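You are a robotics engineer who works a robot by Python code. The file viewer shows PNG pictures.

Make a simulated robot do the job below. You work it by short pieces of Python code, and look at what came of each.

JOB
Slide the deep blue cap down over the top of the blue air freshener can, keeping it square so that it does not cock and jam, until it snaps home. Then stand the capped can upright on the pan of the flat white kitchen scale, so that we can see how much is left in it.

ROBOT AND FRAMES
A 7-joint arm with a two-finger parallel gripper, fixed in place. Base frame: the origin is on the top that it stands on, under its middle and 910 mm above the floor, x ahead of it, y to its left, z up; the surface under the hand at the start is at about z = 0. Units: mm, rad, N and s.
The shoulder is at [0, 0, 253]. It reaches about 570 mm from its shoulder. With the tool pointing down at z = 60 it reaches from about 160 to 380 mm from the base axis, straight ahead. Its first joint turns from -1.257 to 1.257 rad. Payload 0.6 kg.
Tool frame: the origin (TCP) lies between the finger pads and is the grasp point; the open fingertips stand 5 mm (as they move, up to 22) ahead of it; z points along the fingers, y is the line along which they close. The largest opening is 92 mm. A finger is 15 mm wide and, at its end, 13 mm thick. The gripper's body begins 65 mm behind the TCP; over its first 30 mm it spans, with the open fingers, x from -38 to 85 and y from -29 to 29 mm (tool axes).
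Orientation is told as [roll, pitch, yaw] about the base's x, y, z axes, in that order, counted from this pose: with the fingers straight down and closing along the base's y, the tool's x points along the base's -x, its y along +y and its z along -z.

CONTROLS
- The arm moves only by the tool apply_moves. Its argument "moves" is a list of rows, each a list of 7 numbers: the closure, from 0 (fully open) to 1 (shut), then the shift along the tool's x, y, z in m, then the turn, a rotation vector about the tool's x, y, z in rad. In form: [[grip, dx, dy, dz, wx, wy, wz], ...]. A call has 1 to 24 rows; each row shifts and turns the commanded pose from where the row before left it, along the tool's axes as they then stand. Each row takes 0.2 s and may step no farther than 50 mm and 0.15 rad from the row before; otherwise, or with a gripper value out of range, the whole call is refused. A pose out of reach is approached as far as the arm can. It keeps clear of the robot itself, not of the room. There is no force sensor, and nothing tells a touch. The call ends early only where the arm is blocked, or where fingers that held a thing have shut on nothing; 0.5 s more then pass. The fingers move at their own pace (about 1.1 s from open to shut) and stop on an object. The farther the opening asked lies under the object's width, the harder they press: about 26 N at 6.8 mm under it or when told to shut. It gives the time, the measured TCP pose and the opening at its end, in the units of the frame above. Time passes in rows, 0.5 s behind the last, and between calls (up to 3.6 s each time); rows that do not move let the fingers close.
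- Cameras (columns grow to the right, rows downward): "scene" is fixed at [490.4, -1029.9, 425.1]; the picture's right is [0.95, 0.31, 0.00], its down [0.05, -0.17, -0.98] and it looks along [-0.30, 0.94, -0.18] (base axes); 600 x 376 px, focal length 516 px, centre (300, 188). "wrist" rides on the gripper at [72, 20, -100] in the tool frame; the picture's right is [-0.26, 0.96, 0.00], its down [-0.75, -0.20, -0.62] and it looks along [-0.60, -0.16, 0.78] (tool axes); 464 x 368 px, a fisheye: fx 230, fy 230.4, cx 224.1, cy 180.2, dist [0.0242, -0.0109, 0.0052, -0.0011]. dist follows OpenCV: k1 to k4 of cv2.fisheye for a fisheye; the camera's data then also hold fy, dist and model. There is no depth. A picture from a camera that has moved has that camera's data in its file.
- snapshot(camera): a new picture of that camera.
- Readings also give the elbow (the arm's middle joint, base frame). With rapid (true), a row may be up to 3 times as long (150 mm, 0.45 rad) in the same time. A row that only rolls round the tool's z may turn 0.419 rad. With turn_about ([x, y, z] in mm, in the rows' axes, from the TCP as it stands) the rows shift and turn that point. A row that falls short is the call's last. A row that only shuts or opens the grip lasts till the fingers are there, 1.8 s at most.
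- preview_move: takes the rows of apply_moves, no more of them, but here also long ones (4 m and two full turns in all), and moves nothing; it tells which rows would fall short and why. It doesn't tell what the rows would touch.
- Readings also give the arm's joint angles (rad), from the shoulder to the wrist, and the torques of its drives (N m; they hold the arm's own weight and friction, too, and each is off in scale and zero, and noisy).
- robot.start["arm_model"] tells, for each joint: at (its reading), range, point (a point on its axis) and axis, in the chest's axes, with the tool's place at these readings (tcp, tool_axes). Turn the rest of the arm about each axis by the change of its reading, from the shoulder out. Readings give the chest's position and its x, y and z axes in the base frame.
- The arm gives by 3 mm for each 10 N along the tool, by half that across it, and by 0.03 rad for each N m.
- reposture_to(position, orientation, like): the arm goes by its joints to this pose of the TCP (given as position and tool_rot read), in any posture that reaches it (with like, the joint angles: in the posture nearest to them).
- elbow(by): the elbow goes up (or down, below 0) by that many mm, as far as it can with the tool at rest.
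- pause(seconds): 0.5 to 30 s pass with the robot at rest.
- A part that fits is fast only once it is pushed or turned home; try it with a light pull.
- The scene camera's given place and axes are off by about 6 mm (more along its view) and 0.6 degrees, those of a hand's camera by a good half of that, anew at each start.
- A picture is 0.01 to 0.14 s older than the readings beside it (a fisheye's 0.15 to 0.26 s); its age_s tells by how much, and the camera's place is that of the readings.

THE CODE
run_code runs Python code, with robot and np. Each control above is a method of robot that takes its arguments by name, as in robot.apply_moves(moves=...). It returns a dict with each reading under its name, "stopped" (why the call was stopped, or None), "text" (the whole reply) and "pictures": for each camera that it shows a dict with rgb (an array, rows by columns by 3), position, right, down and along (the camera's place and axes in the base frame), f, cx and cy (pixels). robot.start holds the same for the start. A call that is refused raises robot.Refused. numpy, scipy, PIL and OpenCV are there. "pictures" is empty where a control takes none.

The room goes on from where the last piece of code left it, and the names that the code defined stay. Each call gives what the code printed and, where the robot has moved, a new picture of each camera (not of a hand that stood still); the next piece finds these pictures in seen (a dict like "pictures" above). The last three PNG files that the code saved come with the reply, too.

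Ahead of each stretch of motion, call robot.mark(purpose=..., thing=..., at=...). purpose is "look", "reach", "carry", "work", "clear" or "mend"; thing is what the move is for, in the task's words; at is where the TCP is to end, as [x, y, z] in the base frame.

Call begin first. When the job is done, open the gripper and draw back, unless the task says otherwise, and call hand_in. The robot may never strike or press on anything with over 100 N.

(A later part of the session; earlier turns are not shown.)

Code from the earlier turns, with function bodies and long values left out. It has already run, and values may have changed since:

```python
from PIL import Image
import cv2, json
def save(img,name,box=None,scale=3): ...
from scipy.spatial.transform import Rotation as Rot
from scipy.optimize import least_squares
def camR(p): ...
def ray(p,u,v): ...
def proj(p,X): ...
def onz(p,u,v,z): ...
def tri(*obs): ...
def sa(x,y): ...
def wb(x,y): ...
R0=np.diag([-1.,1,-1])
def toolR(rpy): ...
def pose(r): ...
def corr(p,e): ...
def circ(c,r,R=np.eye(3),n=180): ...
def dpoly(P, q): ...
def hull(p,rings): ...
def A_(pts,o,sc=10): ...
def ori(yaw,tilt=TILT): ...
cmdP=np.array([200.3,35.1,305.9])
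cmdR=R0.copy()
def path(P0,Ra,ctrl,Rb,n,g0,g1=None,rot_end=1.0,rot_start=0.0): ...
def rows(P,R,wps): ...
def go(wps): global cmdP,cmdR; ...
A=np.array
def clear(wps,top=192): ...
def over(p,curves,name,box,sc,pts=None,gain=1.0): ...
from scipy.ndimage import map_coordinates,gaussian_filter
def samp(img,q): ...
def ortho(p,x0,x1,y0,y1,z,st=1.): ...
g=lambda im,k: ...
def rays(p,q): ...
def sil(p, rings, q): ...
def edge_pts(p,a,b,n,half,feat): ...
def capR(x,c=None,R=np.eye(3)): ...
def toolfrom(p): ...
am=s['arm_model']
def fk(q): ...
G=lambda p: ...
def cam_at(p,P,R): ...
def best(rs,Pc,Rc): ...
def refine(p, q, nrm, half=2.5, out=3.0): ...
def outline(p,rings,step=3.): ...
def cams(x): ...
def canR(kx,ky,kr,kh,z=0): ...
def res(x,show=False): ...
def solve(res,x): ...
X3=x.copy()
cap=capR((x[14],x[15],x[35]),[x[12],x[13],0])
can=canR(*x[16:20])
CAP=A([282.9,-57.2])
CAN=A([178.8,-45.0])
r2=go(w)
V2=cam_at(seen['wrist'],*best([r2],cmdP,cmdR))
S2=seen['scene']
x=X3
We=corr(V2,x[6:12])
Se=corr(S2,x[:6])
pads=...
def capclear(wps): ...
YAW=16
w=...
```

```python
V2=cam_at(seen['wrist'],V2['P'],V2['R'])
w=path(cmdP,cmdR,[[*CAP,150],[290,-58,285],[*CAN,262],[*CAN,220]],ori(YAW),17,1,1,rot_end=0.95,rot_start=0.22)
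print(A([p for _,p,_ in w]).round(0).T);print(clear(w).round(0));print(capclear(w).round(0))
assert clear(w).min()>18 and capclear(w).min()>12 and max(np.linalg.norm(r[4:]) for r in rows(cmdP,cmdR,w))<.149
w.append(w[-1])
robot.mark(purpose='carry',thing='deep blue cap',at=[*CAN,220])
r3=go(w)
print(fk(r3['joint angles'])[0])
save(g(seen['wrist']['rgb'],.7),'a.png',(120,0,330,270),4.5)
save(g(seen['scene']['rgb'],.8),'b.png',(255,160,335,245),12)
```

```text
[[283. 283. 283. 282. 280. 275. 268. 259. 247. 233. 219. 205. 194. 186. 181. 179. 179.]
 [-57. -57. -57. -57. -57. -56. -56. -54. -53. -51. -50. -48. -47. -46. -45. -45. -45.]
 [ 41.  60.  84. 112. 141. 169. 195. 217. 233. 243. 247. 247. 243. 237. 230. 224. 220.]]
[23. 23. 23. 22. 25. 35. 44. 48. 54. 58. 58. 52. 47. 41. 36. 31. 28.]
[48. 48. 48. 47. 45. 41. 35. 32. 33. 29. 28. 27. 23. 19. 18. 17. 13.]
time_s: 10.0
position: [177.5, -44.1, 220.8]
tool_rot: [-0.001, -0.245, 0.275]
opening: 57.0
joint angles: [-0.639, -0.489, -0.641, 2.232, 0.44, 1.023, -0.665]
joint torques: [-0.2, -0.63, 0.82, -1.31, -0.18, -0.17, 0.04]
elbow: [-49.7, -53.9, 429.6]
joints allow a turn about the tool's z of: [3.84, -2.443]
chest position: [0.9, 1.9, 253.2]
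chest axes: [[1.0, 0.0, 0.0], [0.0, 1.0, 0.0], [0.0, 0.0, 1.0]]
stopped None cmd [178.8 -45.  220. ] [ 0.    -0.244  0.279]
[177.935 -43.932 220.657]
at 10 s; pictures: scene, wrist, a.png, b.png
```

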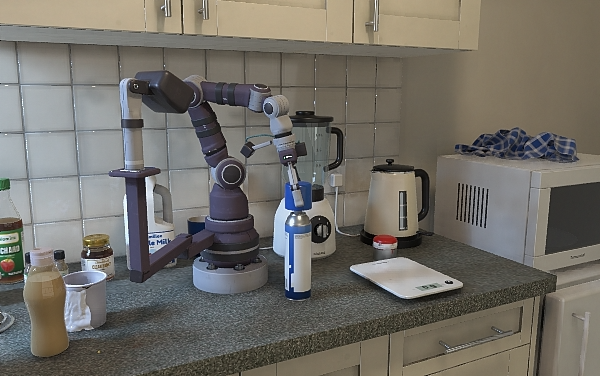

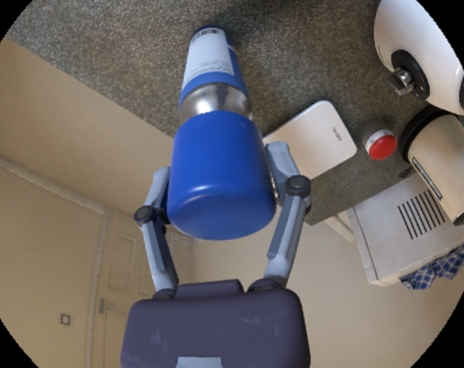

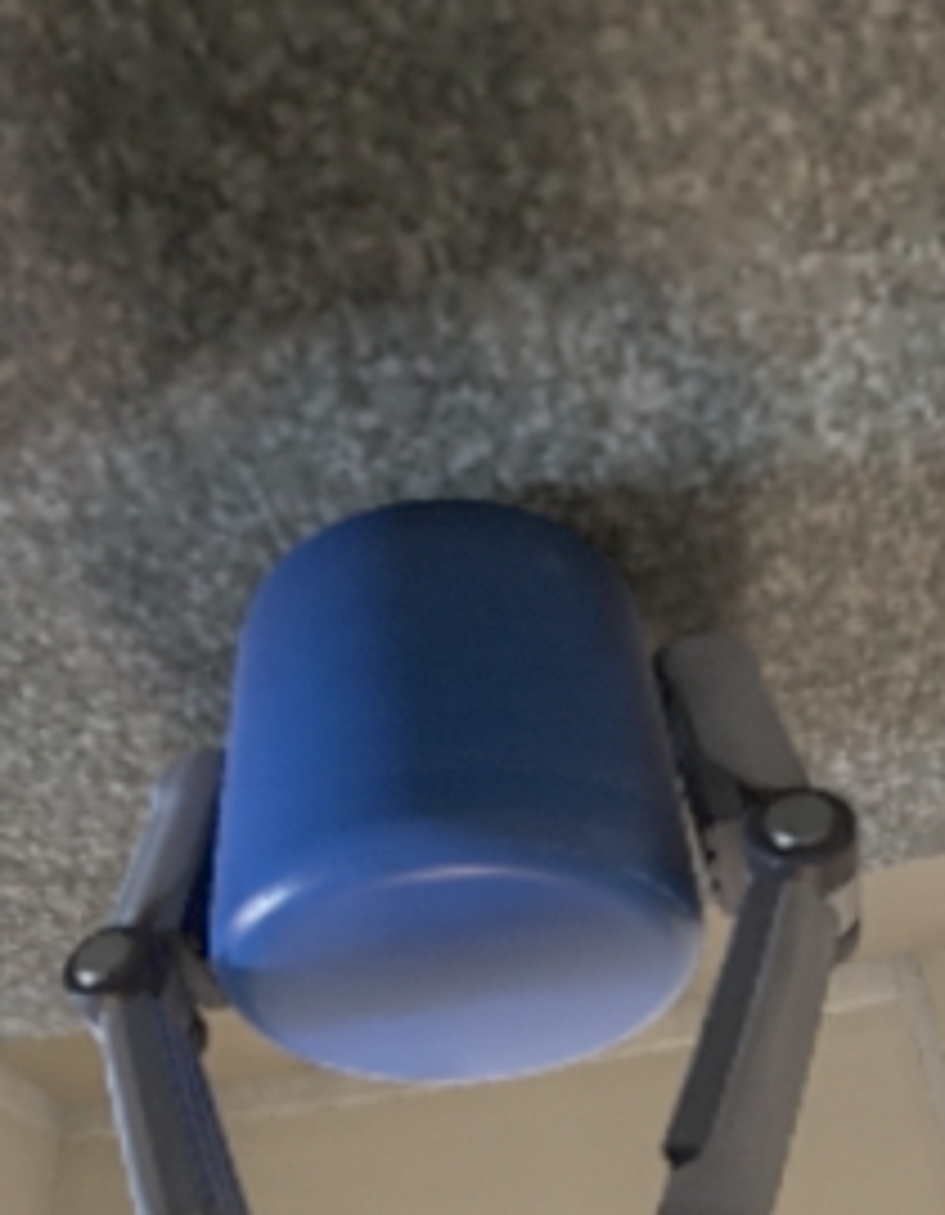

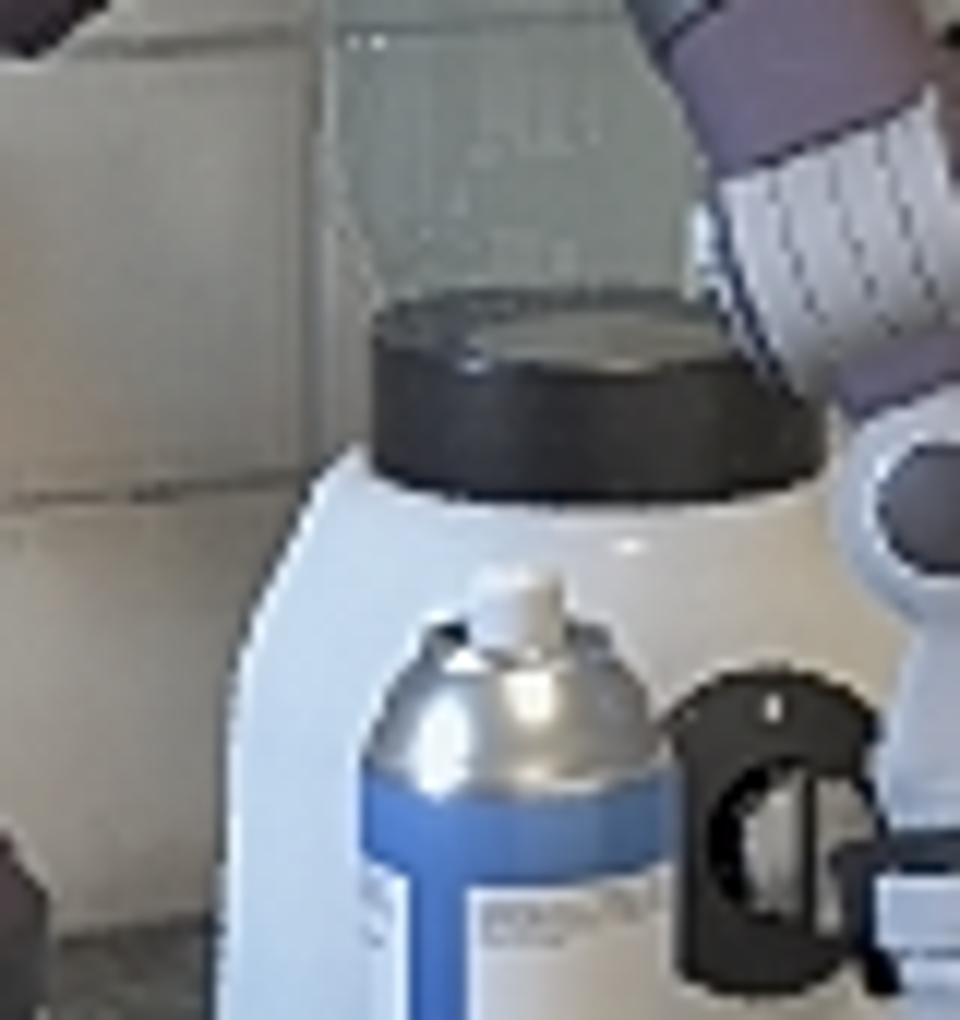

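```python
Pf,Rf=fk(r3['joint angles']);print(Pf,Rot.from_matrix(Rf@R0.T).as_euler('xyz'),toolfrom(seen['wrist'])[0])
V3=cam_at(seen['wrist'],*best([r3],Pf,Rf));S3=seen['scene']
x=X3;We=corr(V3,x[6:12]);Se=corr(S3,x[:6])
Rrel=V3['R']@V2['R'].T
cap3=[(c-V2['P'])@Rrel.T+V3['P'] for c in cap]
over(We,[outline(We,cap3)[0],outline(We,can)[0],proj(We,cap3[-1]),proj(We,can[-1])],'a.png',(140,15,310,255),5.5,None,1.3)
over(Se,[outline(Se,cap3,1)[0],outline(Se,can,1)[0]],'b.png',(265,170,330,245),15,None,1.3)
save(g(V3['rgb'],.8),'c.png',(160,20,280,150),9)
```

```text
[177.935 -43.932 220.657] [-0.001 -0.246  0.277] [177.494 -43.201 220.958]
at 10 s; pictures: a.png, b.png, c.png
```

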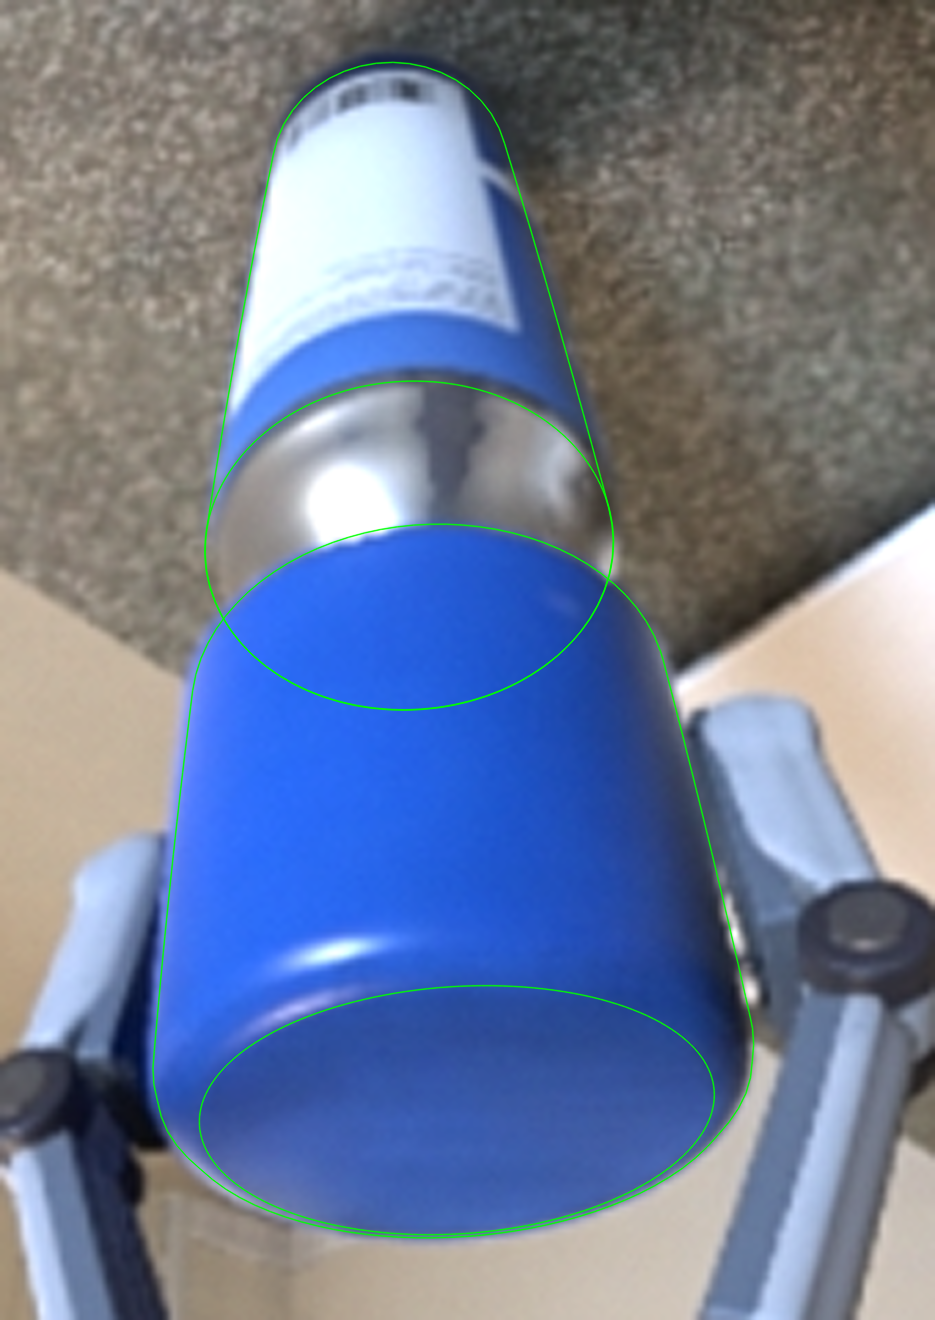

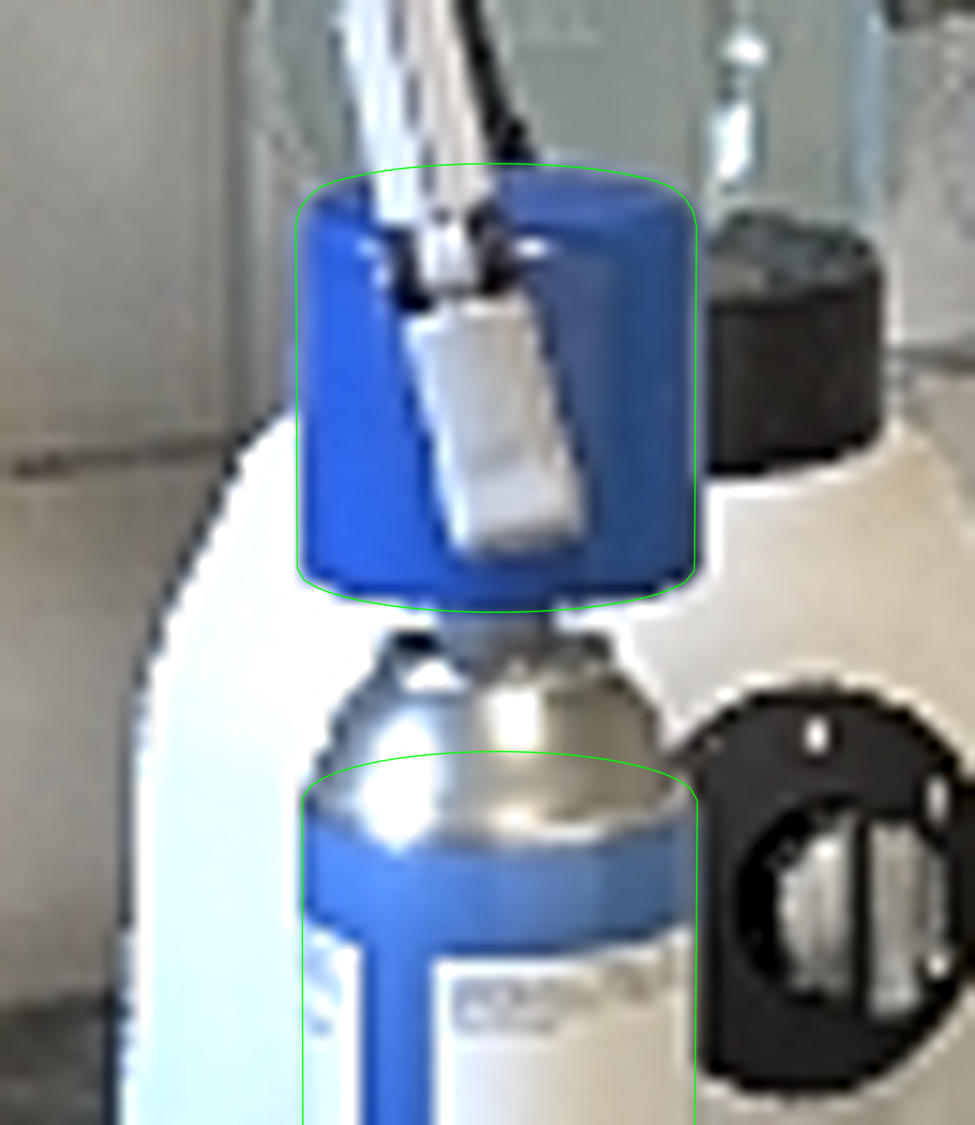

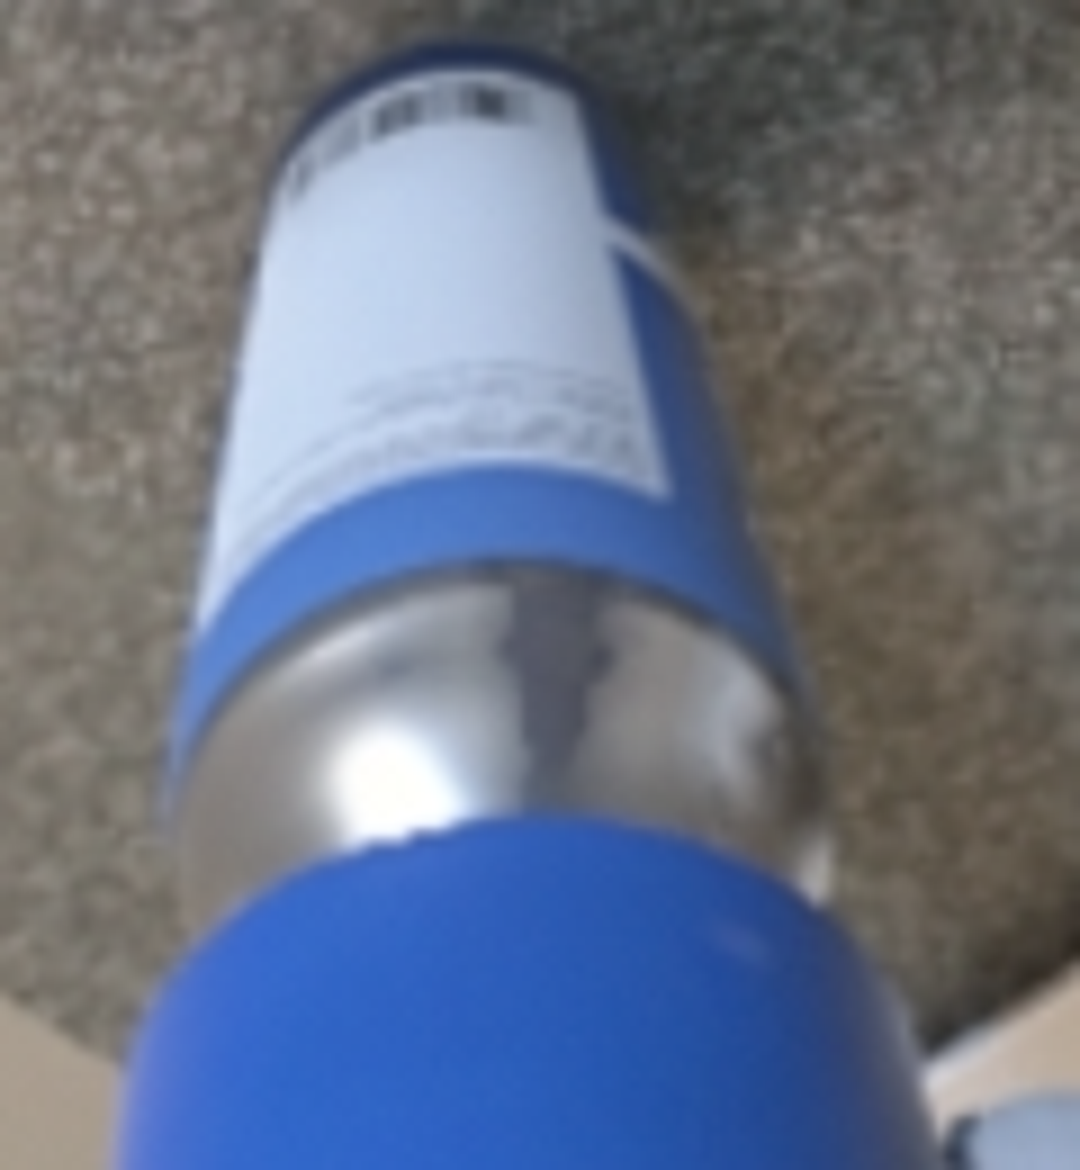

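```python
rp=robot.pause(seconds=0.5);print(rp['text'])
Pf,Rf=fk(rp['joint angles']);print(Pf,Rot.from_matrix(Rf@R0.T).as_euler('xyz'))
def avg(cam,n=4):
    ps=[robot.snapshot(camera=cam)['pictures'][cam] for _ in range(n)];q=dict(ps[-1]);q['rgb']=np.round(np.mean([p['rgb'].astype(float) for p in ps],0)).astype(np.uint8);return q
V3o=V3
V3=cam_at(avg('wrist'),*best([rp],Pf,Rf));S3=avg('scene');r3p=rp
G=lambda p:cv2.cvtColor(p['rgb'],cv2.COLOR_RGB2GRAY)[4:100,130:330].astype(np.float32)
print(cv2.phaseCorrelate(G(V3o),G(V3)))
save(np.hstack([S3['rgb'][175:240,278:318],np.repeat(cv2.cvtColor(S3['rgb'],cv2.COLOR_RGB2GRAY)[175:240,278:318,None],3,2)]),'b.png',None,16)
Y=cv2.cvtColor(S3['rgb'],cv2.COLOR_RGB2GRAY)
for v in list(range(184,210,3))+list(range(222,240,2)): print(v,Y[v,281:289],Y[v,307:315])
```

```text
time_s: 10.5
position: [177.5, -44.1, 220.8]
tool_rot: [-0.001, -0.245, 0.275]
opening: 57.0
joint angles: [-0.639, -0.489, -0.641, 2.232, 0.442, 1.023, -0.663]
joint torques: [0.0, -0.2, 0.87, -1.47, -0.09, -0.11, 0.01]
elbow: [-49.7, -53.9, 429.6]
chest position: [0.9, 1.9, 253.2]
chest axes: [[1.0, 0.0, 0.0], [0.0, 1.0, 0.0], [0.0, 0.0, 1.0]]
[177.832 -44.196 220.615] [-0.001 -0.245  0.274]
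((-0.2100174753792743, 1.0975590434526268), 0.9298084831982851)
184 [ 96 121 110 114 107  69  62  63] [ 70  63  61  60  93 138  90  47]
187 [ 92 109 103 106  93  75  75  73] [56 57 56 54 91 81 77 75]
190 [ 87 104  94 116  96  78  79  80] [55 57 56 57 97 32 30 26]
193 [ 83  98  92 108  94  79  78  78] [53 55 54 57 96 34 41 36]
196 [77 93 87 99 89 79 78 77] [52 55 60 55 95 34 37 33]
199 [ 54 198 212 194  74  77  77  76] [53 56 54 55 97 32 35 30]
202 [221 207 214 220  71  78  80  80] [ 53  53  54  54  74 169 175 190]
205 [207 210 217 224  71  76  79  79] [ 53  54  54  53  64 201 173 169]
208 [209 209 214 233 117  61  64  71] [ 49  45  41  37 128 184 171 170]
222 [202 202 204 223 129 104 114 141] [ 93  86  73 123  30  38  41  40]
224 [200 200 204 208  82  88 108 124] [111 102  88  83  75  32  38  39]
226 [199 200 204 207  91 105 110 111] [75 74 74 84 69 28 34 38]
228 [199 199 204 206  86 101 104 106] [73 72 72 82 71 26 38  0]
230 [199 198 201 204  78  93 100 101] [71 69 66 77 68 20 28  0]
232 [198 198 199 200 172 206 139  84] [ 52  78 129 171  82  16  29   8]
234 [197 197 198 195 155 164 211 229] [128 138 122 144  74  14  24  30]
236 [196 195 195 198 194 207 180 227] [115 128 150 161  70  16  25  25]
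238 [195 195 195 196 173 147 206 227] [146 145 142 155  68  15  24  25]
at 10 s; pictures: scene, wrist, b.png
```

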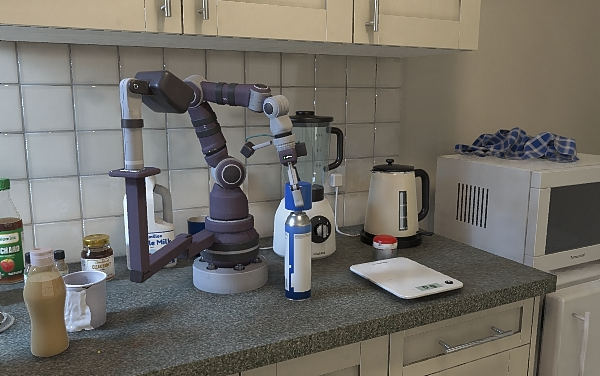

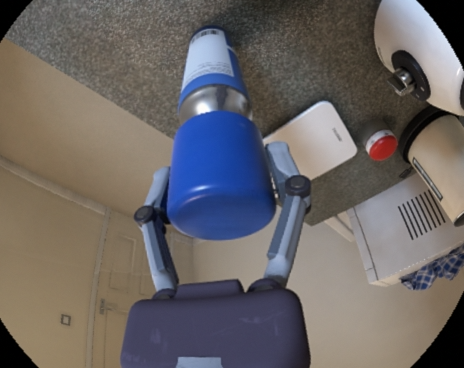

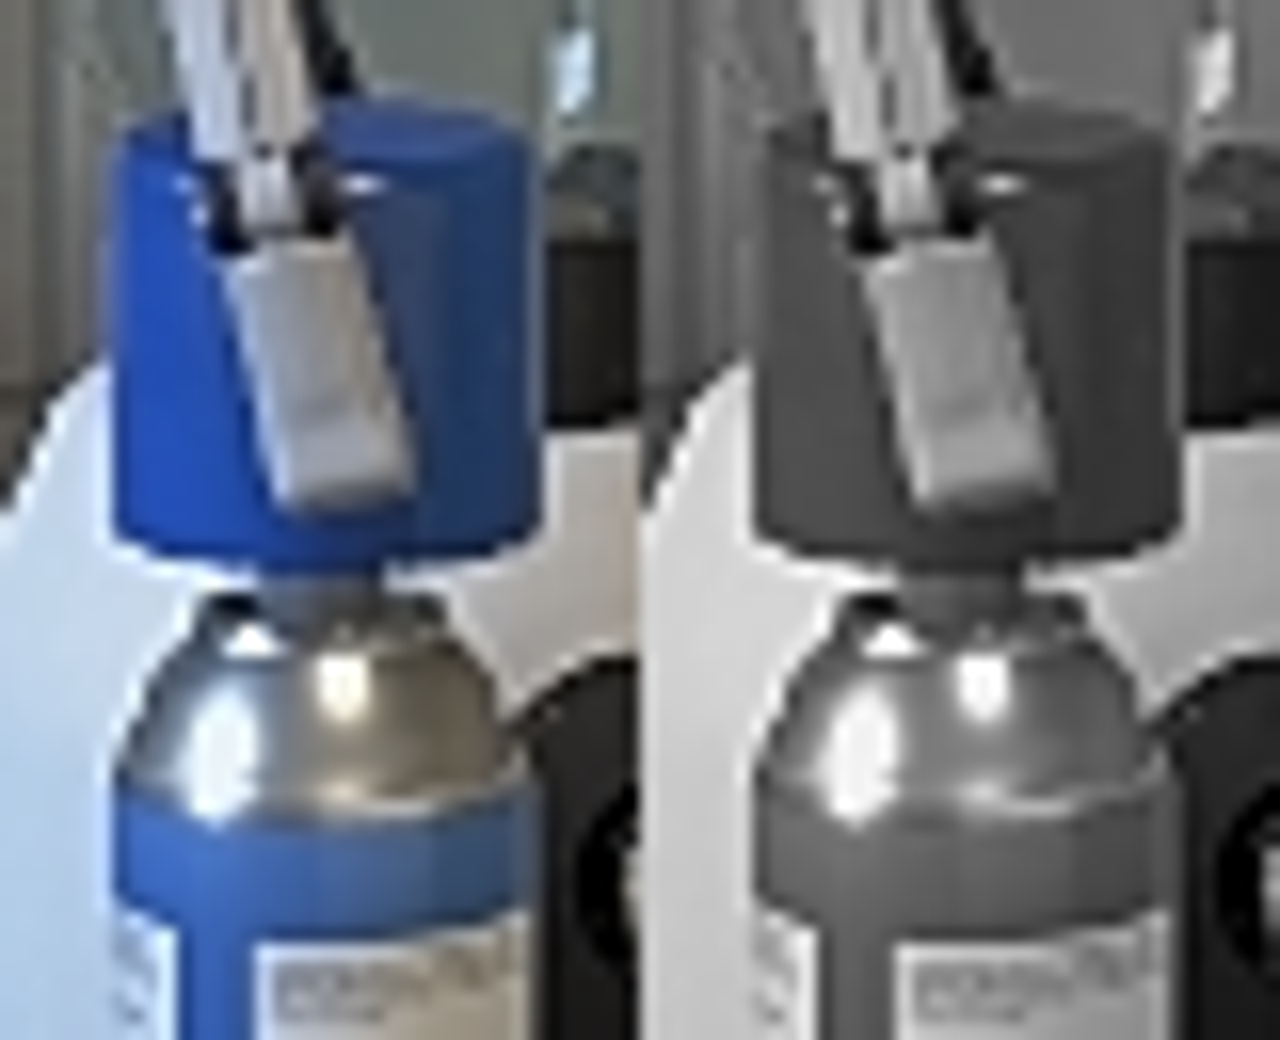

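```python
def azimg(p,c,z0,z1,half=40,st=.1,dz=.25):
    d=A(c)-p['position'][:2];L=np.linalg.norm(d);d=d/L;n=A([-d[1],d[0]])
    ys=np.arange(-half,half,st);zs=np.arange(z1,z0,-dz);Yg,Zg=np.meshgrid(ys,zs)
    c2=A(c)-d*27.3**2/L
    X=np.stack([c2[0]+n[0]*Yg,c2[1]+n[1]*Yg,Zg],-1);q=proj(p,X.reshape(-1,3)).reshape(*Yg.shape,2).astype(np.float32)
    return cv2.remap(p['rgb'],q[...,0],q[...,1],cv2.INTER_CUBIC),ys,zs,n,L
We=corr(V3,X3[6:12])
im,ys,zs,n,L=azimg(We,CAN,0,250,dz=.2);print(n,L,We['position'])
im2=g(im,.8).copy()
for y in(-26,26): im2[::8,np.argmin(abs(ys-y))]=(255,0,0);im2[1::8,np.argmin(abs(ys-y))]=(255,0,0)
Image.fromarray(im2).save('a.png')
for z in (235,225,215,205,197,160,155,150,140,120,100,80,60,40):
    pr=im[abs(zs-z)<2.5].astype(float).mean(0);gr=np.linalg.norm(gaussian_filter(pr,(2,0),order=(1,0)),axis=1);o=[]
    for sg in(-1,1):
        m=abs(ys-sg*26.3)<2.2;k=np.argmax(gr*m);o+=[ys[k],gr[k]]
    print(z,np.round(o,2),'mid',round((o[0]+o[2])/2,2),'hw',round((o[2]-o[0])/2,2))
We2=corr(V2,X3[6:12]);im,ys,zs,n,L=azimg(We2,CAP,-10,60,dz=.1)
im2=g(im,.6).copy()
for y in(-26,26): im2[::8,np.argmin(abs(ys-y))]=(255,0,0);im2[1::8,np.argmin(abs(ys-y))]=(255,0,0)
Image.fromarray(im2).save('b.png')
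```

```text
[-0.036  0.999] 101.09604625197377 [ 77.77  -48.655 297.641]
235 [-26.    15.03  27.4   15.98] mid 0.7 hw 26.7
225 [-26.1   16.66  27.4   13.36] mid 0.65 hw 26.75
215 [-26.2    7.07  27.3    2.1 ] mid 0.55 hw 26.75
205 [-25.9    5.7   28.2    3.79] mid 1.15 hw 27.05
197 [-25.9    5.74  28.    11.82] mid 1.05 hw 26.95
160 [-25.3    3.09  27.1    2.25] mid 0.9 hw 26.2
155 [-26.8    4.82  24.1    3.5 ] mid -1.35 hw 25.45
150 [-26.6    4.85  24.1    5.73] mid -1.25 hw 25.35
140 [-26.6    4.6   26.6    1.91] mid 0.0 hw 26.6
120 [-26.    11.69  25.8    1.99] mid -0.1 hw 25.9
100 [-26.    13.74  26.3    1.17] mid 0.15 hw 26.15
80 [-26.    13.41  26.1    1.39] mid 0.05 hw 26.05
60 [-26.5    9.83  26.3    2.34] mid -0.1 hw 26.4
40 [-25.7   10.18  24.9    2.66] mid -0.4 hw 25.3
at 10 s; pictures: a.png, b.png
```

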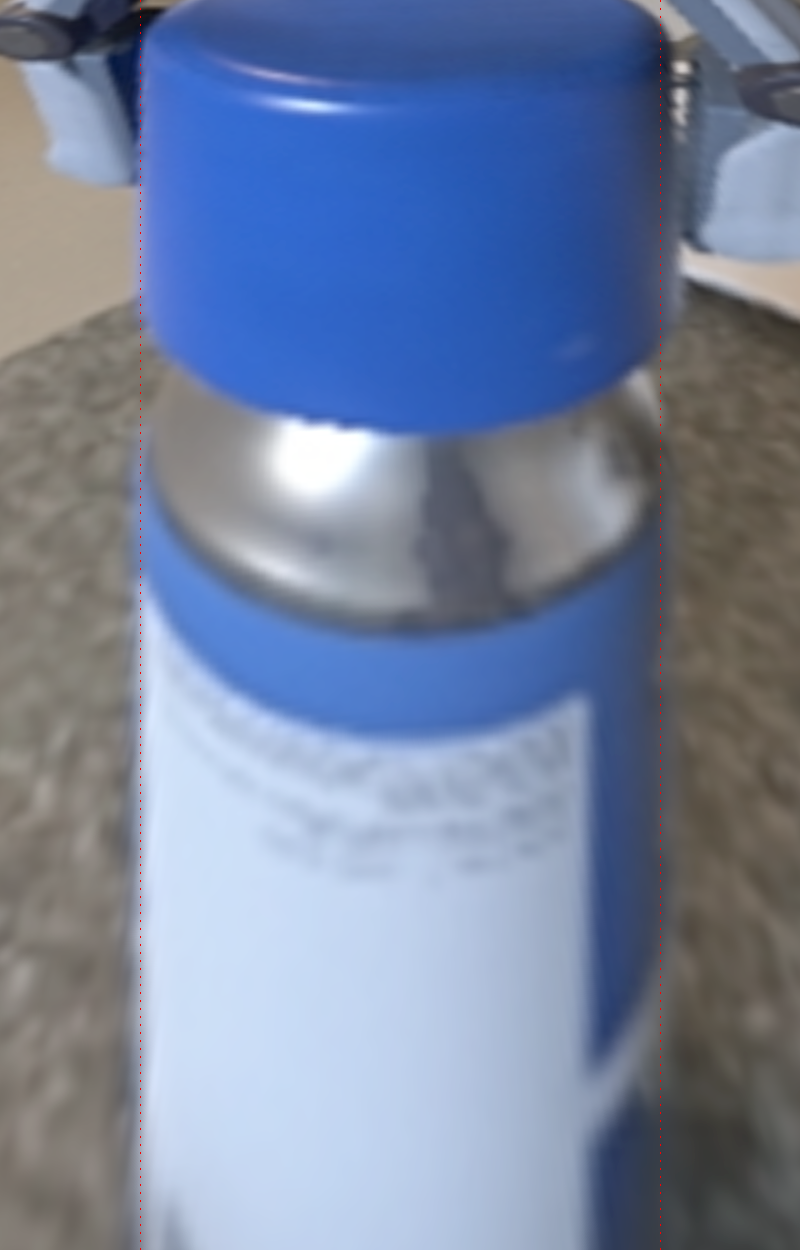

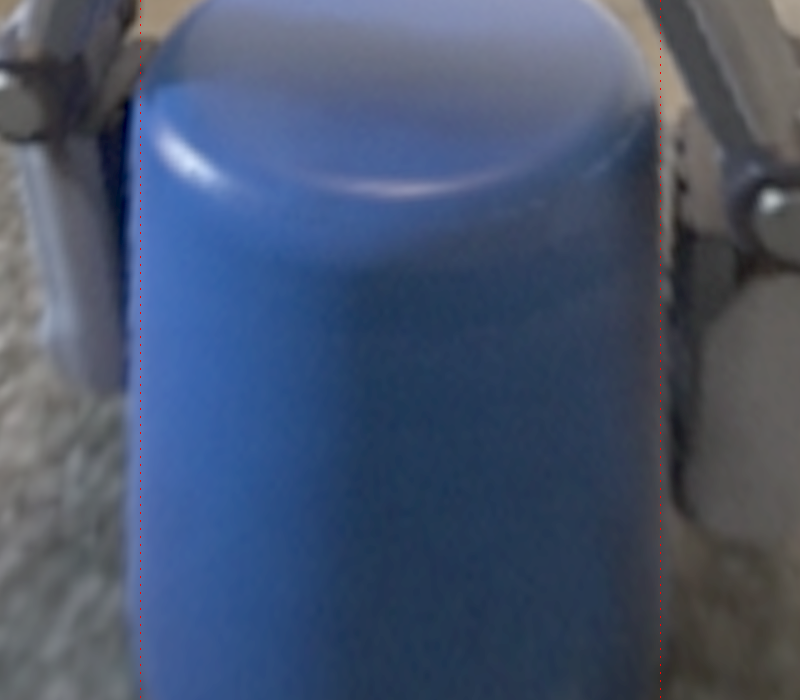

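```python
We=corr(V3,X3[6:12])
def arcfit(p,c,r,span=70,out=2.,fixr=True):
    c=A(c,float)
    for it in range(3):
        d=p['position'][:2]-c[:2];a0=np.arctan2(d[1],d[0]);a=a0+np.radians(np.linspace(*( (-span,span) if np.isscalar(span) else span),41))
        e=np.stack([np.cos(a),np.sin(a),0*a],1);Q=proj(p,c+r*e);T=np.gradient(Q,axis=0);N=np.stack([T[:,1],-T[:,0]],1);N/=np.linalg.norm(N,axis=1)[:,None]
        # blueness only
        pb=dict(p);im=p['rgb'].astype(float);b=(im[...,2]-im[...,0])/(im.sum(2)+20)*500;pb['rgb']=np.stack([b]*3,-1)
        Q,ok=refine(pb,Q,N,out=out,half=out);Q=Q[ok];Dd=rays(p,Q);X=p['position']+Dd*((c[2]-p['position'][2])/Dd[:,2])[:,None]
        f=least_squares(lambda u:np.linalg.norm(X[:,:2]-u[:2],axis=1)-(r if fixr else u[2]),np.r_[c[:2],r],loss='soft_l1',f_scale=.2);c[:2]=f.x[:2];r=r if fixr else f.x[2]
    return c,round(r,2),f.fun.std().round(2),len(Q)
zr=V3['P'][2]-V2['P'][2]
for fx in(True,False):
    print('rim',arcfit(We,[*V3['P'][:2],zr],27.7,out=3,fixr=fx));print('shoulder',arcfit(We,[*CAN,160.4],27.2,out=3,fixr=fx))
print('rim on table',arcfit(corr(V2,X3[6:12]),[*CAP,0],27.7,out=3),V2['P'])
print(V3['P'])
```

```text
rim (array([178.502, -44.271, 192.713]), 27.7, np.float64(0.19), 41)
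shoulder (array([178.783, -43.886, 160.4  ]), 27.2, np.float64(0.6), 40)
rim (array([178.501, -44.266, 192.713]), np.float64(27.7), np.float64(0.19), 41)
shoulder (array([179.507, -43.616, 160.4  ]), np.float64(27.91), np.float64(0.61), 39)
rim on table (array([282.883, -57.895,   0.   ]), 27.7, np.float64(0.16), 41) [282.639 -57.234  27.93 ]
[177.782 -44.181 220.642]
at 10 s; pictures: none, as the robot has not moved
```

```python
def polar(p,c,r0,r1,span=85):
    c=A(c,float);d=p['position'][:2]-c[:2];a0=np.arctan2(d[1],d[0]);an=np.arange(-span,span+.01,.125);rs=np.arange(r0,r1,.04)
    Ag,Rg=np.meshgrid(a0-np.radians(an),rs);X=np.stack([c[0]+Rg*np.cos(Ag),c[1]+Rg*np.sin(Ag),c[2]+0*Ag],-1)
    q=proj(p,X.reshape(-1,3)).reshape(*Ag.shape,2).astype(np.float32);return cv2.remap(p['rgb'],q[...,0],q[...,1],cv2.INTER_CUBIC),an,rs
ims=[]
for c,r in(([178.5,-44.27,192.7],27.7),([178.5,-44.27,160.4],27.2),([178.5,-44.27,143],27.2)):
    im,an,rs=polar(We,c,21,34);im=g(im,.8).copy();im[np.argmin(abs(rs-r)),::6]=(255,0,0);im[np.argmin(abs(rs-r)),1::6]=(255,0,0);ims.append(im)
Image.fromarray(np.vstack(ims)).save('a.png')
im,an,rs=polar(We,[178.5,-44.27,160.4],21,34)
for a in range(-70,71,10):
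    pr=im[:,abs(an-a)<3].astype(float).mean(1);b=gaussian_filter(pr[:,2]-pr[:,0],3,order=1);k=np.argmax(b*(abs(rs-27)<2.5));y=pr@[.3,.59,.11];j=np.argmin(y+999*(abs(rs-26.5)>1.5));print(a,rs[k].round(2),rs[j].round(2))
```

```text
-70 26.64 26.84
-60 26.76 26.8
-50 27.28 26.88
-40 27.28 26.76
-30 27.4 26.84
-20 27.4 26.76
-10 27.44 26.88
0 27.56 26.56
10 27.64 26.6
20 27.4 26.64
30 27.0 26.64
40 27.16 27.0
50 27.04 27.52
60 26.32 26.96
70 26.12 25.24
at 10 s; pictures: a.png
```

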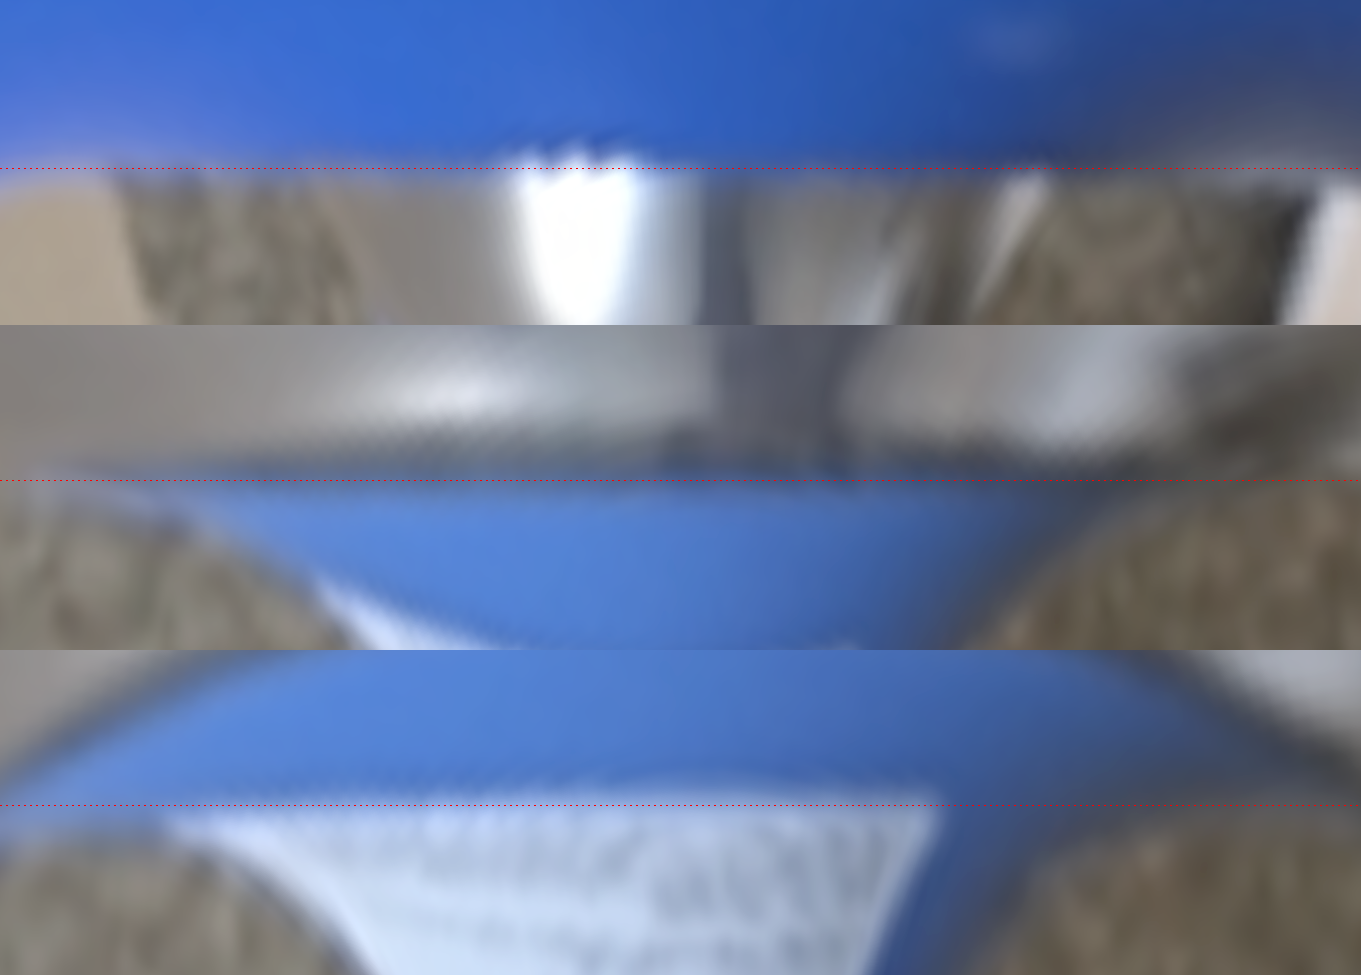

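```python
XY=A([178.8,-45.3])
w=path(cmdP,cmdR,[[*XY,191.5]],cmdR,6,1,1)
robot.mark(purpose='work',thing='deep blue cap',at=[*XY,172])
r4=go(w);r4p=robot.pause(seconds=0.5);print(r4p['joint torques'])
def state(rs):
    F=[fk(r['joint angles']) for r in rs];Pf=np.mean([f[0] for f in F],0);Rf=Rot.from_matrix([f[1] for f in F]).mean().as_matrix()
    print('fk',Pf,Rot.from_matrix(Rf@R0.T).as_euler('xyz'));return best(rs,Pf,Rf)
V4=cam_at(avg('wrist'),*state([r4,r4p]));S4=avg('scene')
def look(V,S,c=(178.5,-44.4)):
    We=corr(V,X3[6:12]);im,ys,zs,n,L=azimg(We,c,60,230,dz=.15);im2=g(im,.8).copy()
    for y in(-26.2,26.2): im2[::8,np.argmin(abs(ys-y))]=(255,0,0);im2[1::8,np.argmin(abs(ys-y))]=(255,0,0)
    Image.fromarray(im2).save('a.png');save(g(S['rgb'],.8),'b.png',(265,175,335,310),9);return We
We=look(V4,S4)
zr=V4['P'][2]-V2['P'][2];c=arcfit(We,[*V4['P'][:2],zr],27.7,out=3,span=50);print(c)
ims=[]
for cc,r in((c[0],27.7),([*c[0][:2],160.4],27.2),([*c[0][:2],143],27.2)):
    im,an,rs=polar(We,cc,21,34);im=g(im,.8).copy();im[np.argmin(abs(rs-r)),::6]=(255,0,0);im[np.argmin(abs(rs-r)),1::6]=(255,0,0);ims.append(im)
Image.fromarray(np.vstack(ims)).save('c.png')
```

```text
time_s: 12.0
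position: [179.0, -44.2, 191.8]
tool_rot: [0.001, -0.243, 0.275]
opening: 57.0
joint angles: [-0.675, -0.456, -0.749, 2.347, 0.353, 0.867, -0.632]
joint torques: [-0.15, 0.11, 0.64, -1.31, -0.22, -0.25, 0.03]
elbow: [-42.7, -54.7, 433.6]
joints allow a turn about the tool's z of: [3.665, -2.269]
chest position: [0.9, 1.9, 253.2]
chest axes: [[1.0, 0.0, 0.0], [0.0, 1.0, 0.0], [0.0, 0.0, 1.0]]
stopped None cmd [178.8 -45.3 191.5] [ 0.    -0.244  0.279]
[0.01, -0.24, 0.86, -1.54, -0.12, -0.2, 0.01]
fk [178.435 -44.811 192.458] [-0.    -0.246  0.274]
(array([179.554, -44.617, 164.43 ]), 27.7, np.float64(0.15), 41)
at 12 s; pictures: scene, wrist, a.png, b.png, c.png
```

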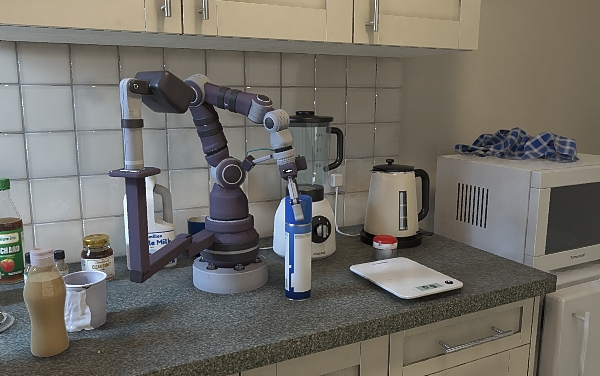

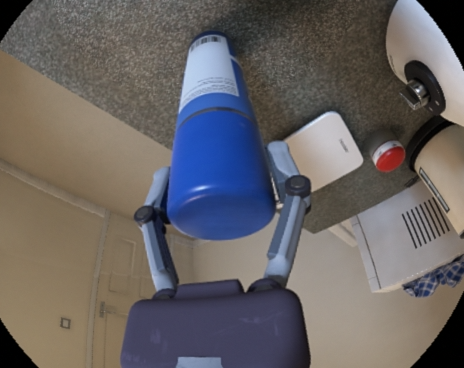

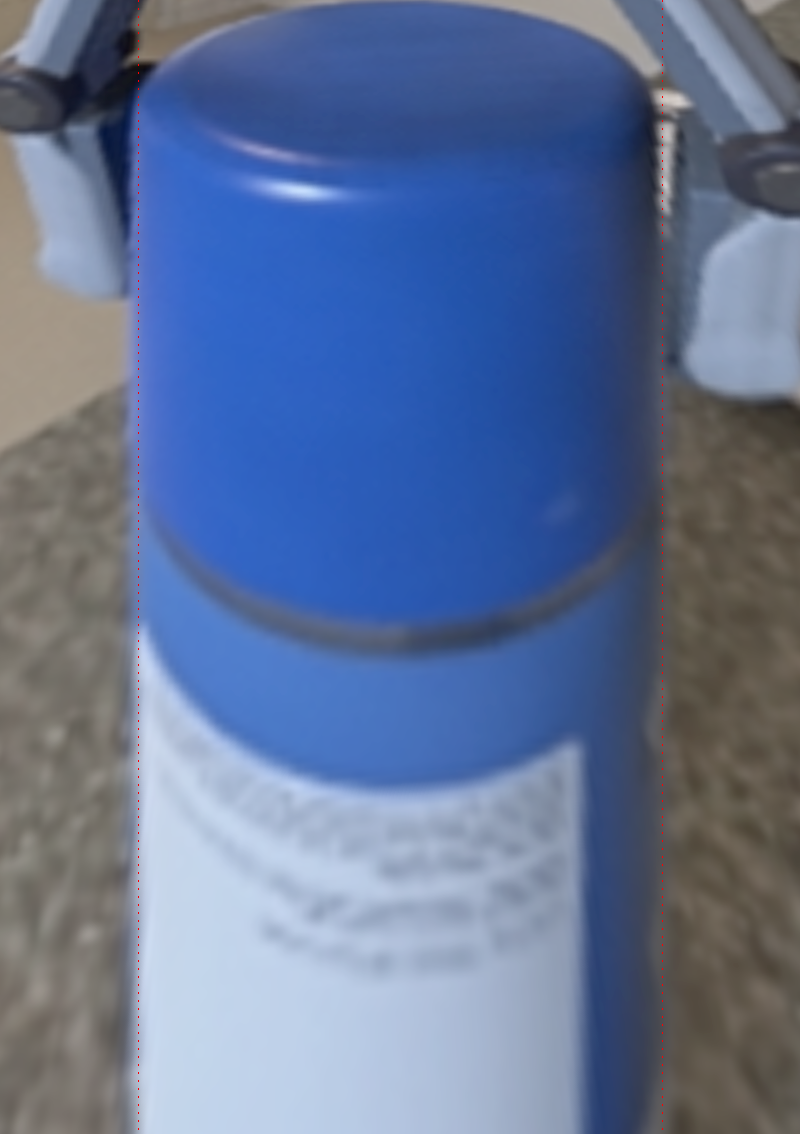

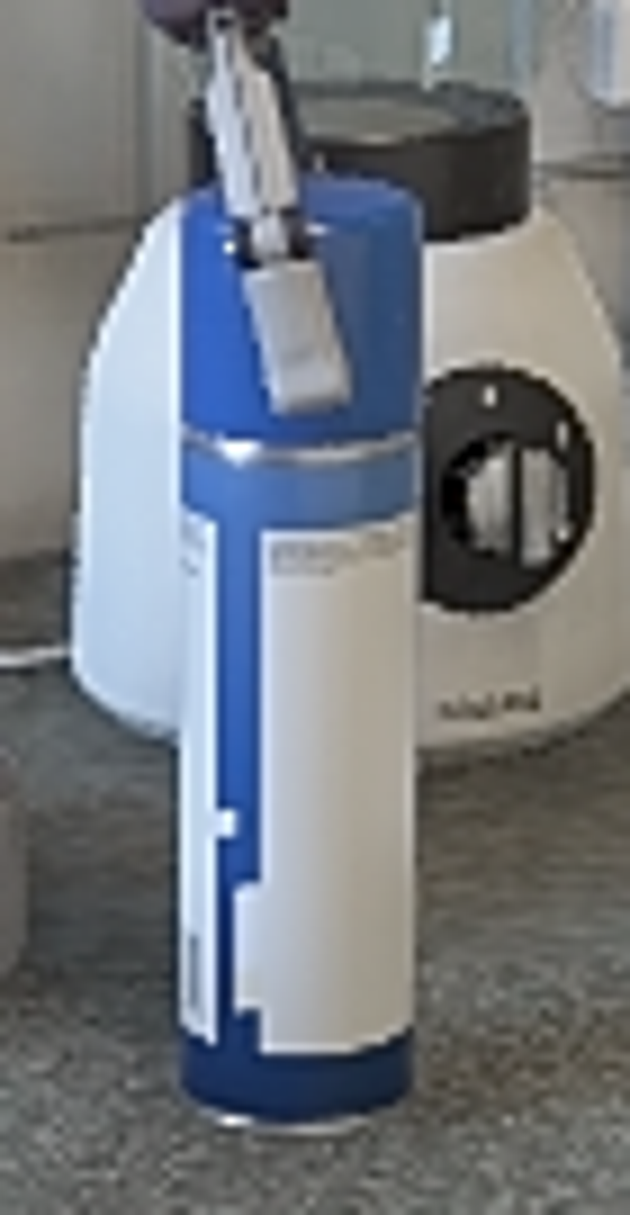

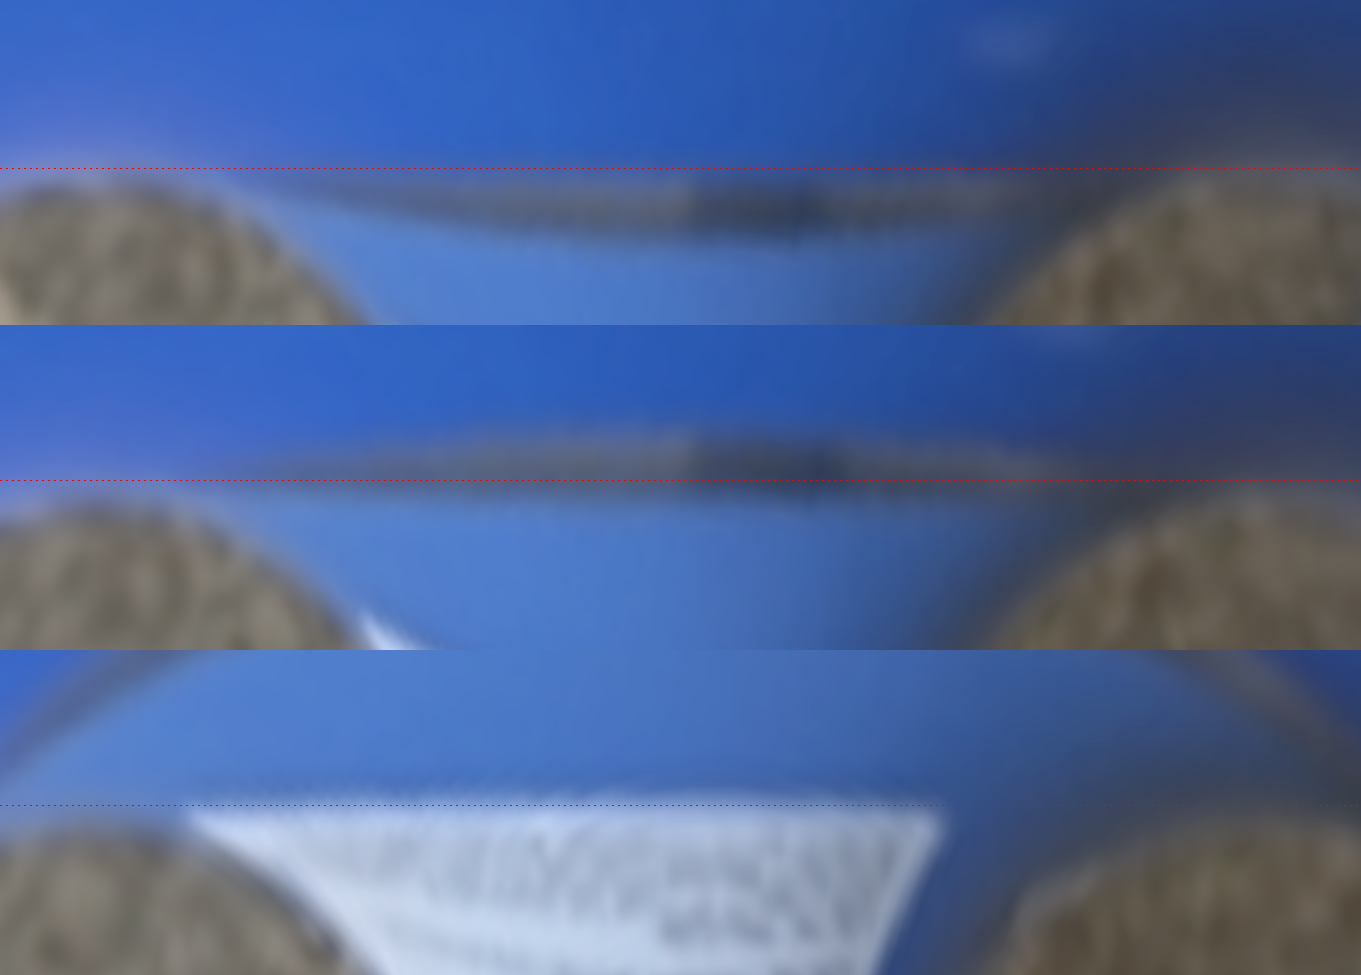

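```python
Y=cv2.cvtColor(S4['rgb'],cv2.COLOR_RGB2GRAY)
for v in list(range(200,232,3)): print(v,Y[v,282:288],Y[v,308:315])
def jac(q):
    R=np.eye(3);t=np.zeros(3);ax_=[];pt=[]
    for i in range(7):
        ax=A(am['axis'][i]);ax=ax/np.linalg.norm(ax);p=A(am['point'][i]);ax_.append(R@ax);pt.append(R@p+t)
        Ri=Rot.from_rotvec(ax*(q[i]-am['at'][i])).as_matrix();t=t+R@(p-Ri@p);R=R@Ri
    T=R@A(am['tcp'])+t
    return A([np.r_[np.cross(a,T-p)/1000,a] for a,p in zip(ax_,pt)])
tau0=A(r4p['joint torques'])
def force(r,t0=None):
    J=jac(r['joint angles']);d=A(r['joint torques'])-(tau0 if t0 is None else t0);W=1/A([.15,.2,.15,.12,.05,.05,.03])
    M=np.vstack([J*W[:,None],np.c_[np.zeros((3,3)),np.eye(3)/.15]]);return np.linalg.lstsq(M,np.r_[d*W,0,0,0],rcond=None)[0]
XY=A([178.5,-45.3])
w=path(cmdP,cmdR,[[*XY,188],[*XY,179.5]],cmdR,6,1,1)
r5=go(w);print(force(r5));V5=cam_at(avg('wrist'),*state([r5]));S5=avg('scene');We=look(V5,S5)
```

```text
200 [218 201 218  86  71  80] [57 56 55 89 27 29 24]
203 [206 210 240  84  75  78] [ 56  55  53  61 204 178 174]
206 [210 214 239  86  76  80] [ 55  55  53  59 201 172 169]
209 [210 214 240  85  76  79] [ 54  56  52  58 201 170 168]
212 [211 213 239  85  78  79] [ 54  54  53  59 187 166 162]
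215 [211 214 240  82  78  79] [ 53  54  53  61 172 162 176]
218 [208 212 239  81  76  79] [52 52 54 79 39 33 42]
221 [203 207 231  76  72  78] [50 50 53 85 34 41 41]
224 [200 202 223  82  81 103] [106  89  76  83  30  35  38]
227 [200 202 224  84  98 101] [ 70  70  70 103  18  32  13]
230 [198 200 221  77  89  97] [67 66 69 79 12 23  0]
time_s: 14.0
position: [178.5, -45.5, 185.2]
tool_rot: [0.003, -0.248, 0.275]
opening: 57.0
joint angles: [-0.682, -0.44, -0.785, 2.375, 0.321, 0.822, -0.63]
joint torques: [0.47, 1.0, -0.19, 0.65, 0.78, 0.01, 0.0]
elbow: [-40.5, -52.1, 431.3]
joints allow a turn about the tool's z of: [3.665, -2.269]
chest position: [0.9, 1.9, 253.2]
chest axes: [[1.0, 0.0, 0.0001], [0.0, 1.0, 0.0], [-0.0001, 0.0, 1.0]]
stopped None cmd [178.5 -45.3 179.5] [ 0.    -0.244  0.279]
[ -0.541  -3.18  -11.064  -0.102  -0.035  -0.016]
fk [178.665 -45.005 184.909] [ 0.002 -0.248  0.276]
at 14 s; pictures: scene, wrist, a.png, b.png
```

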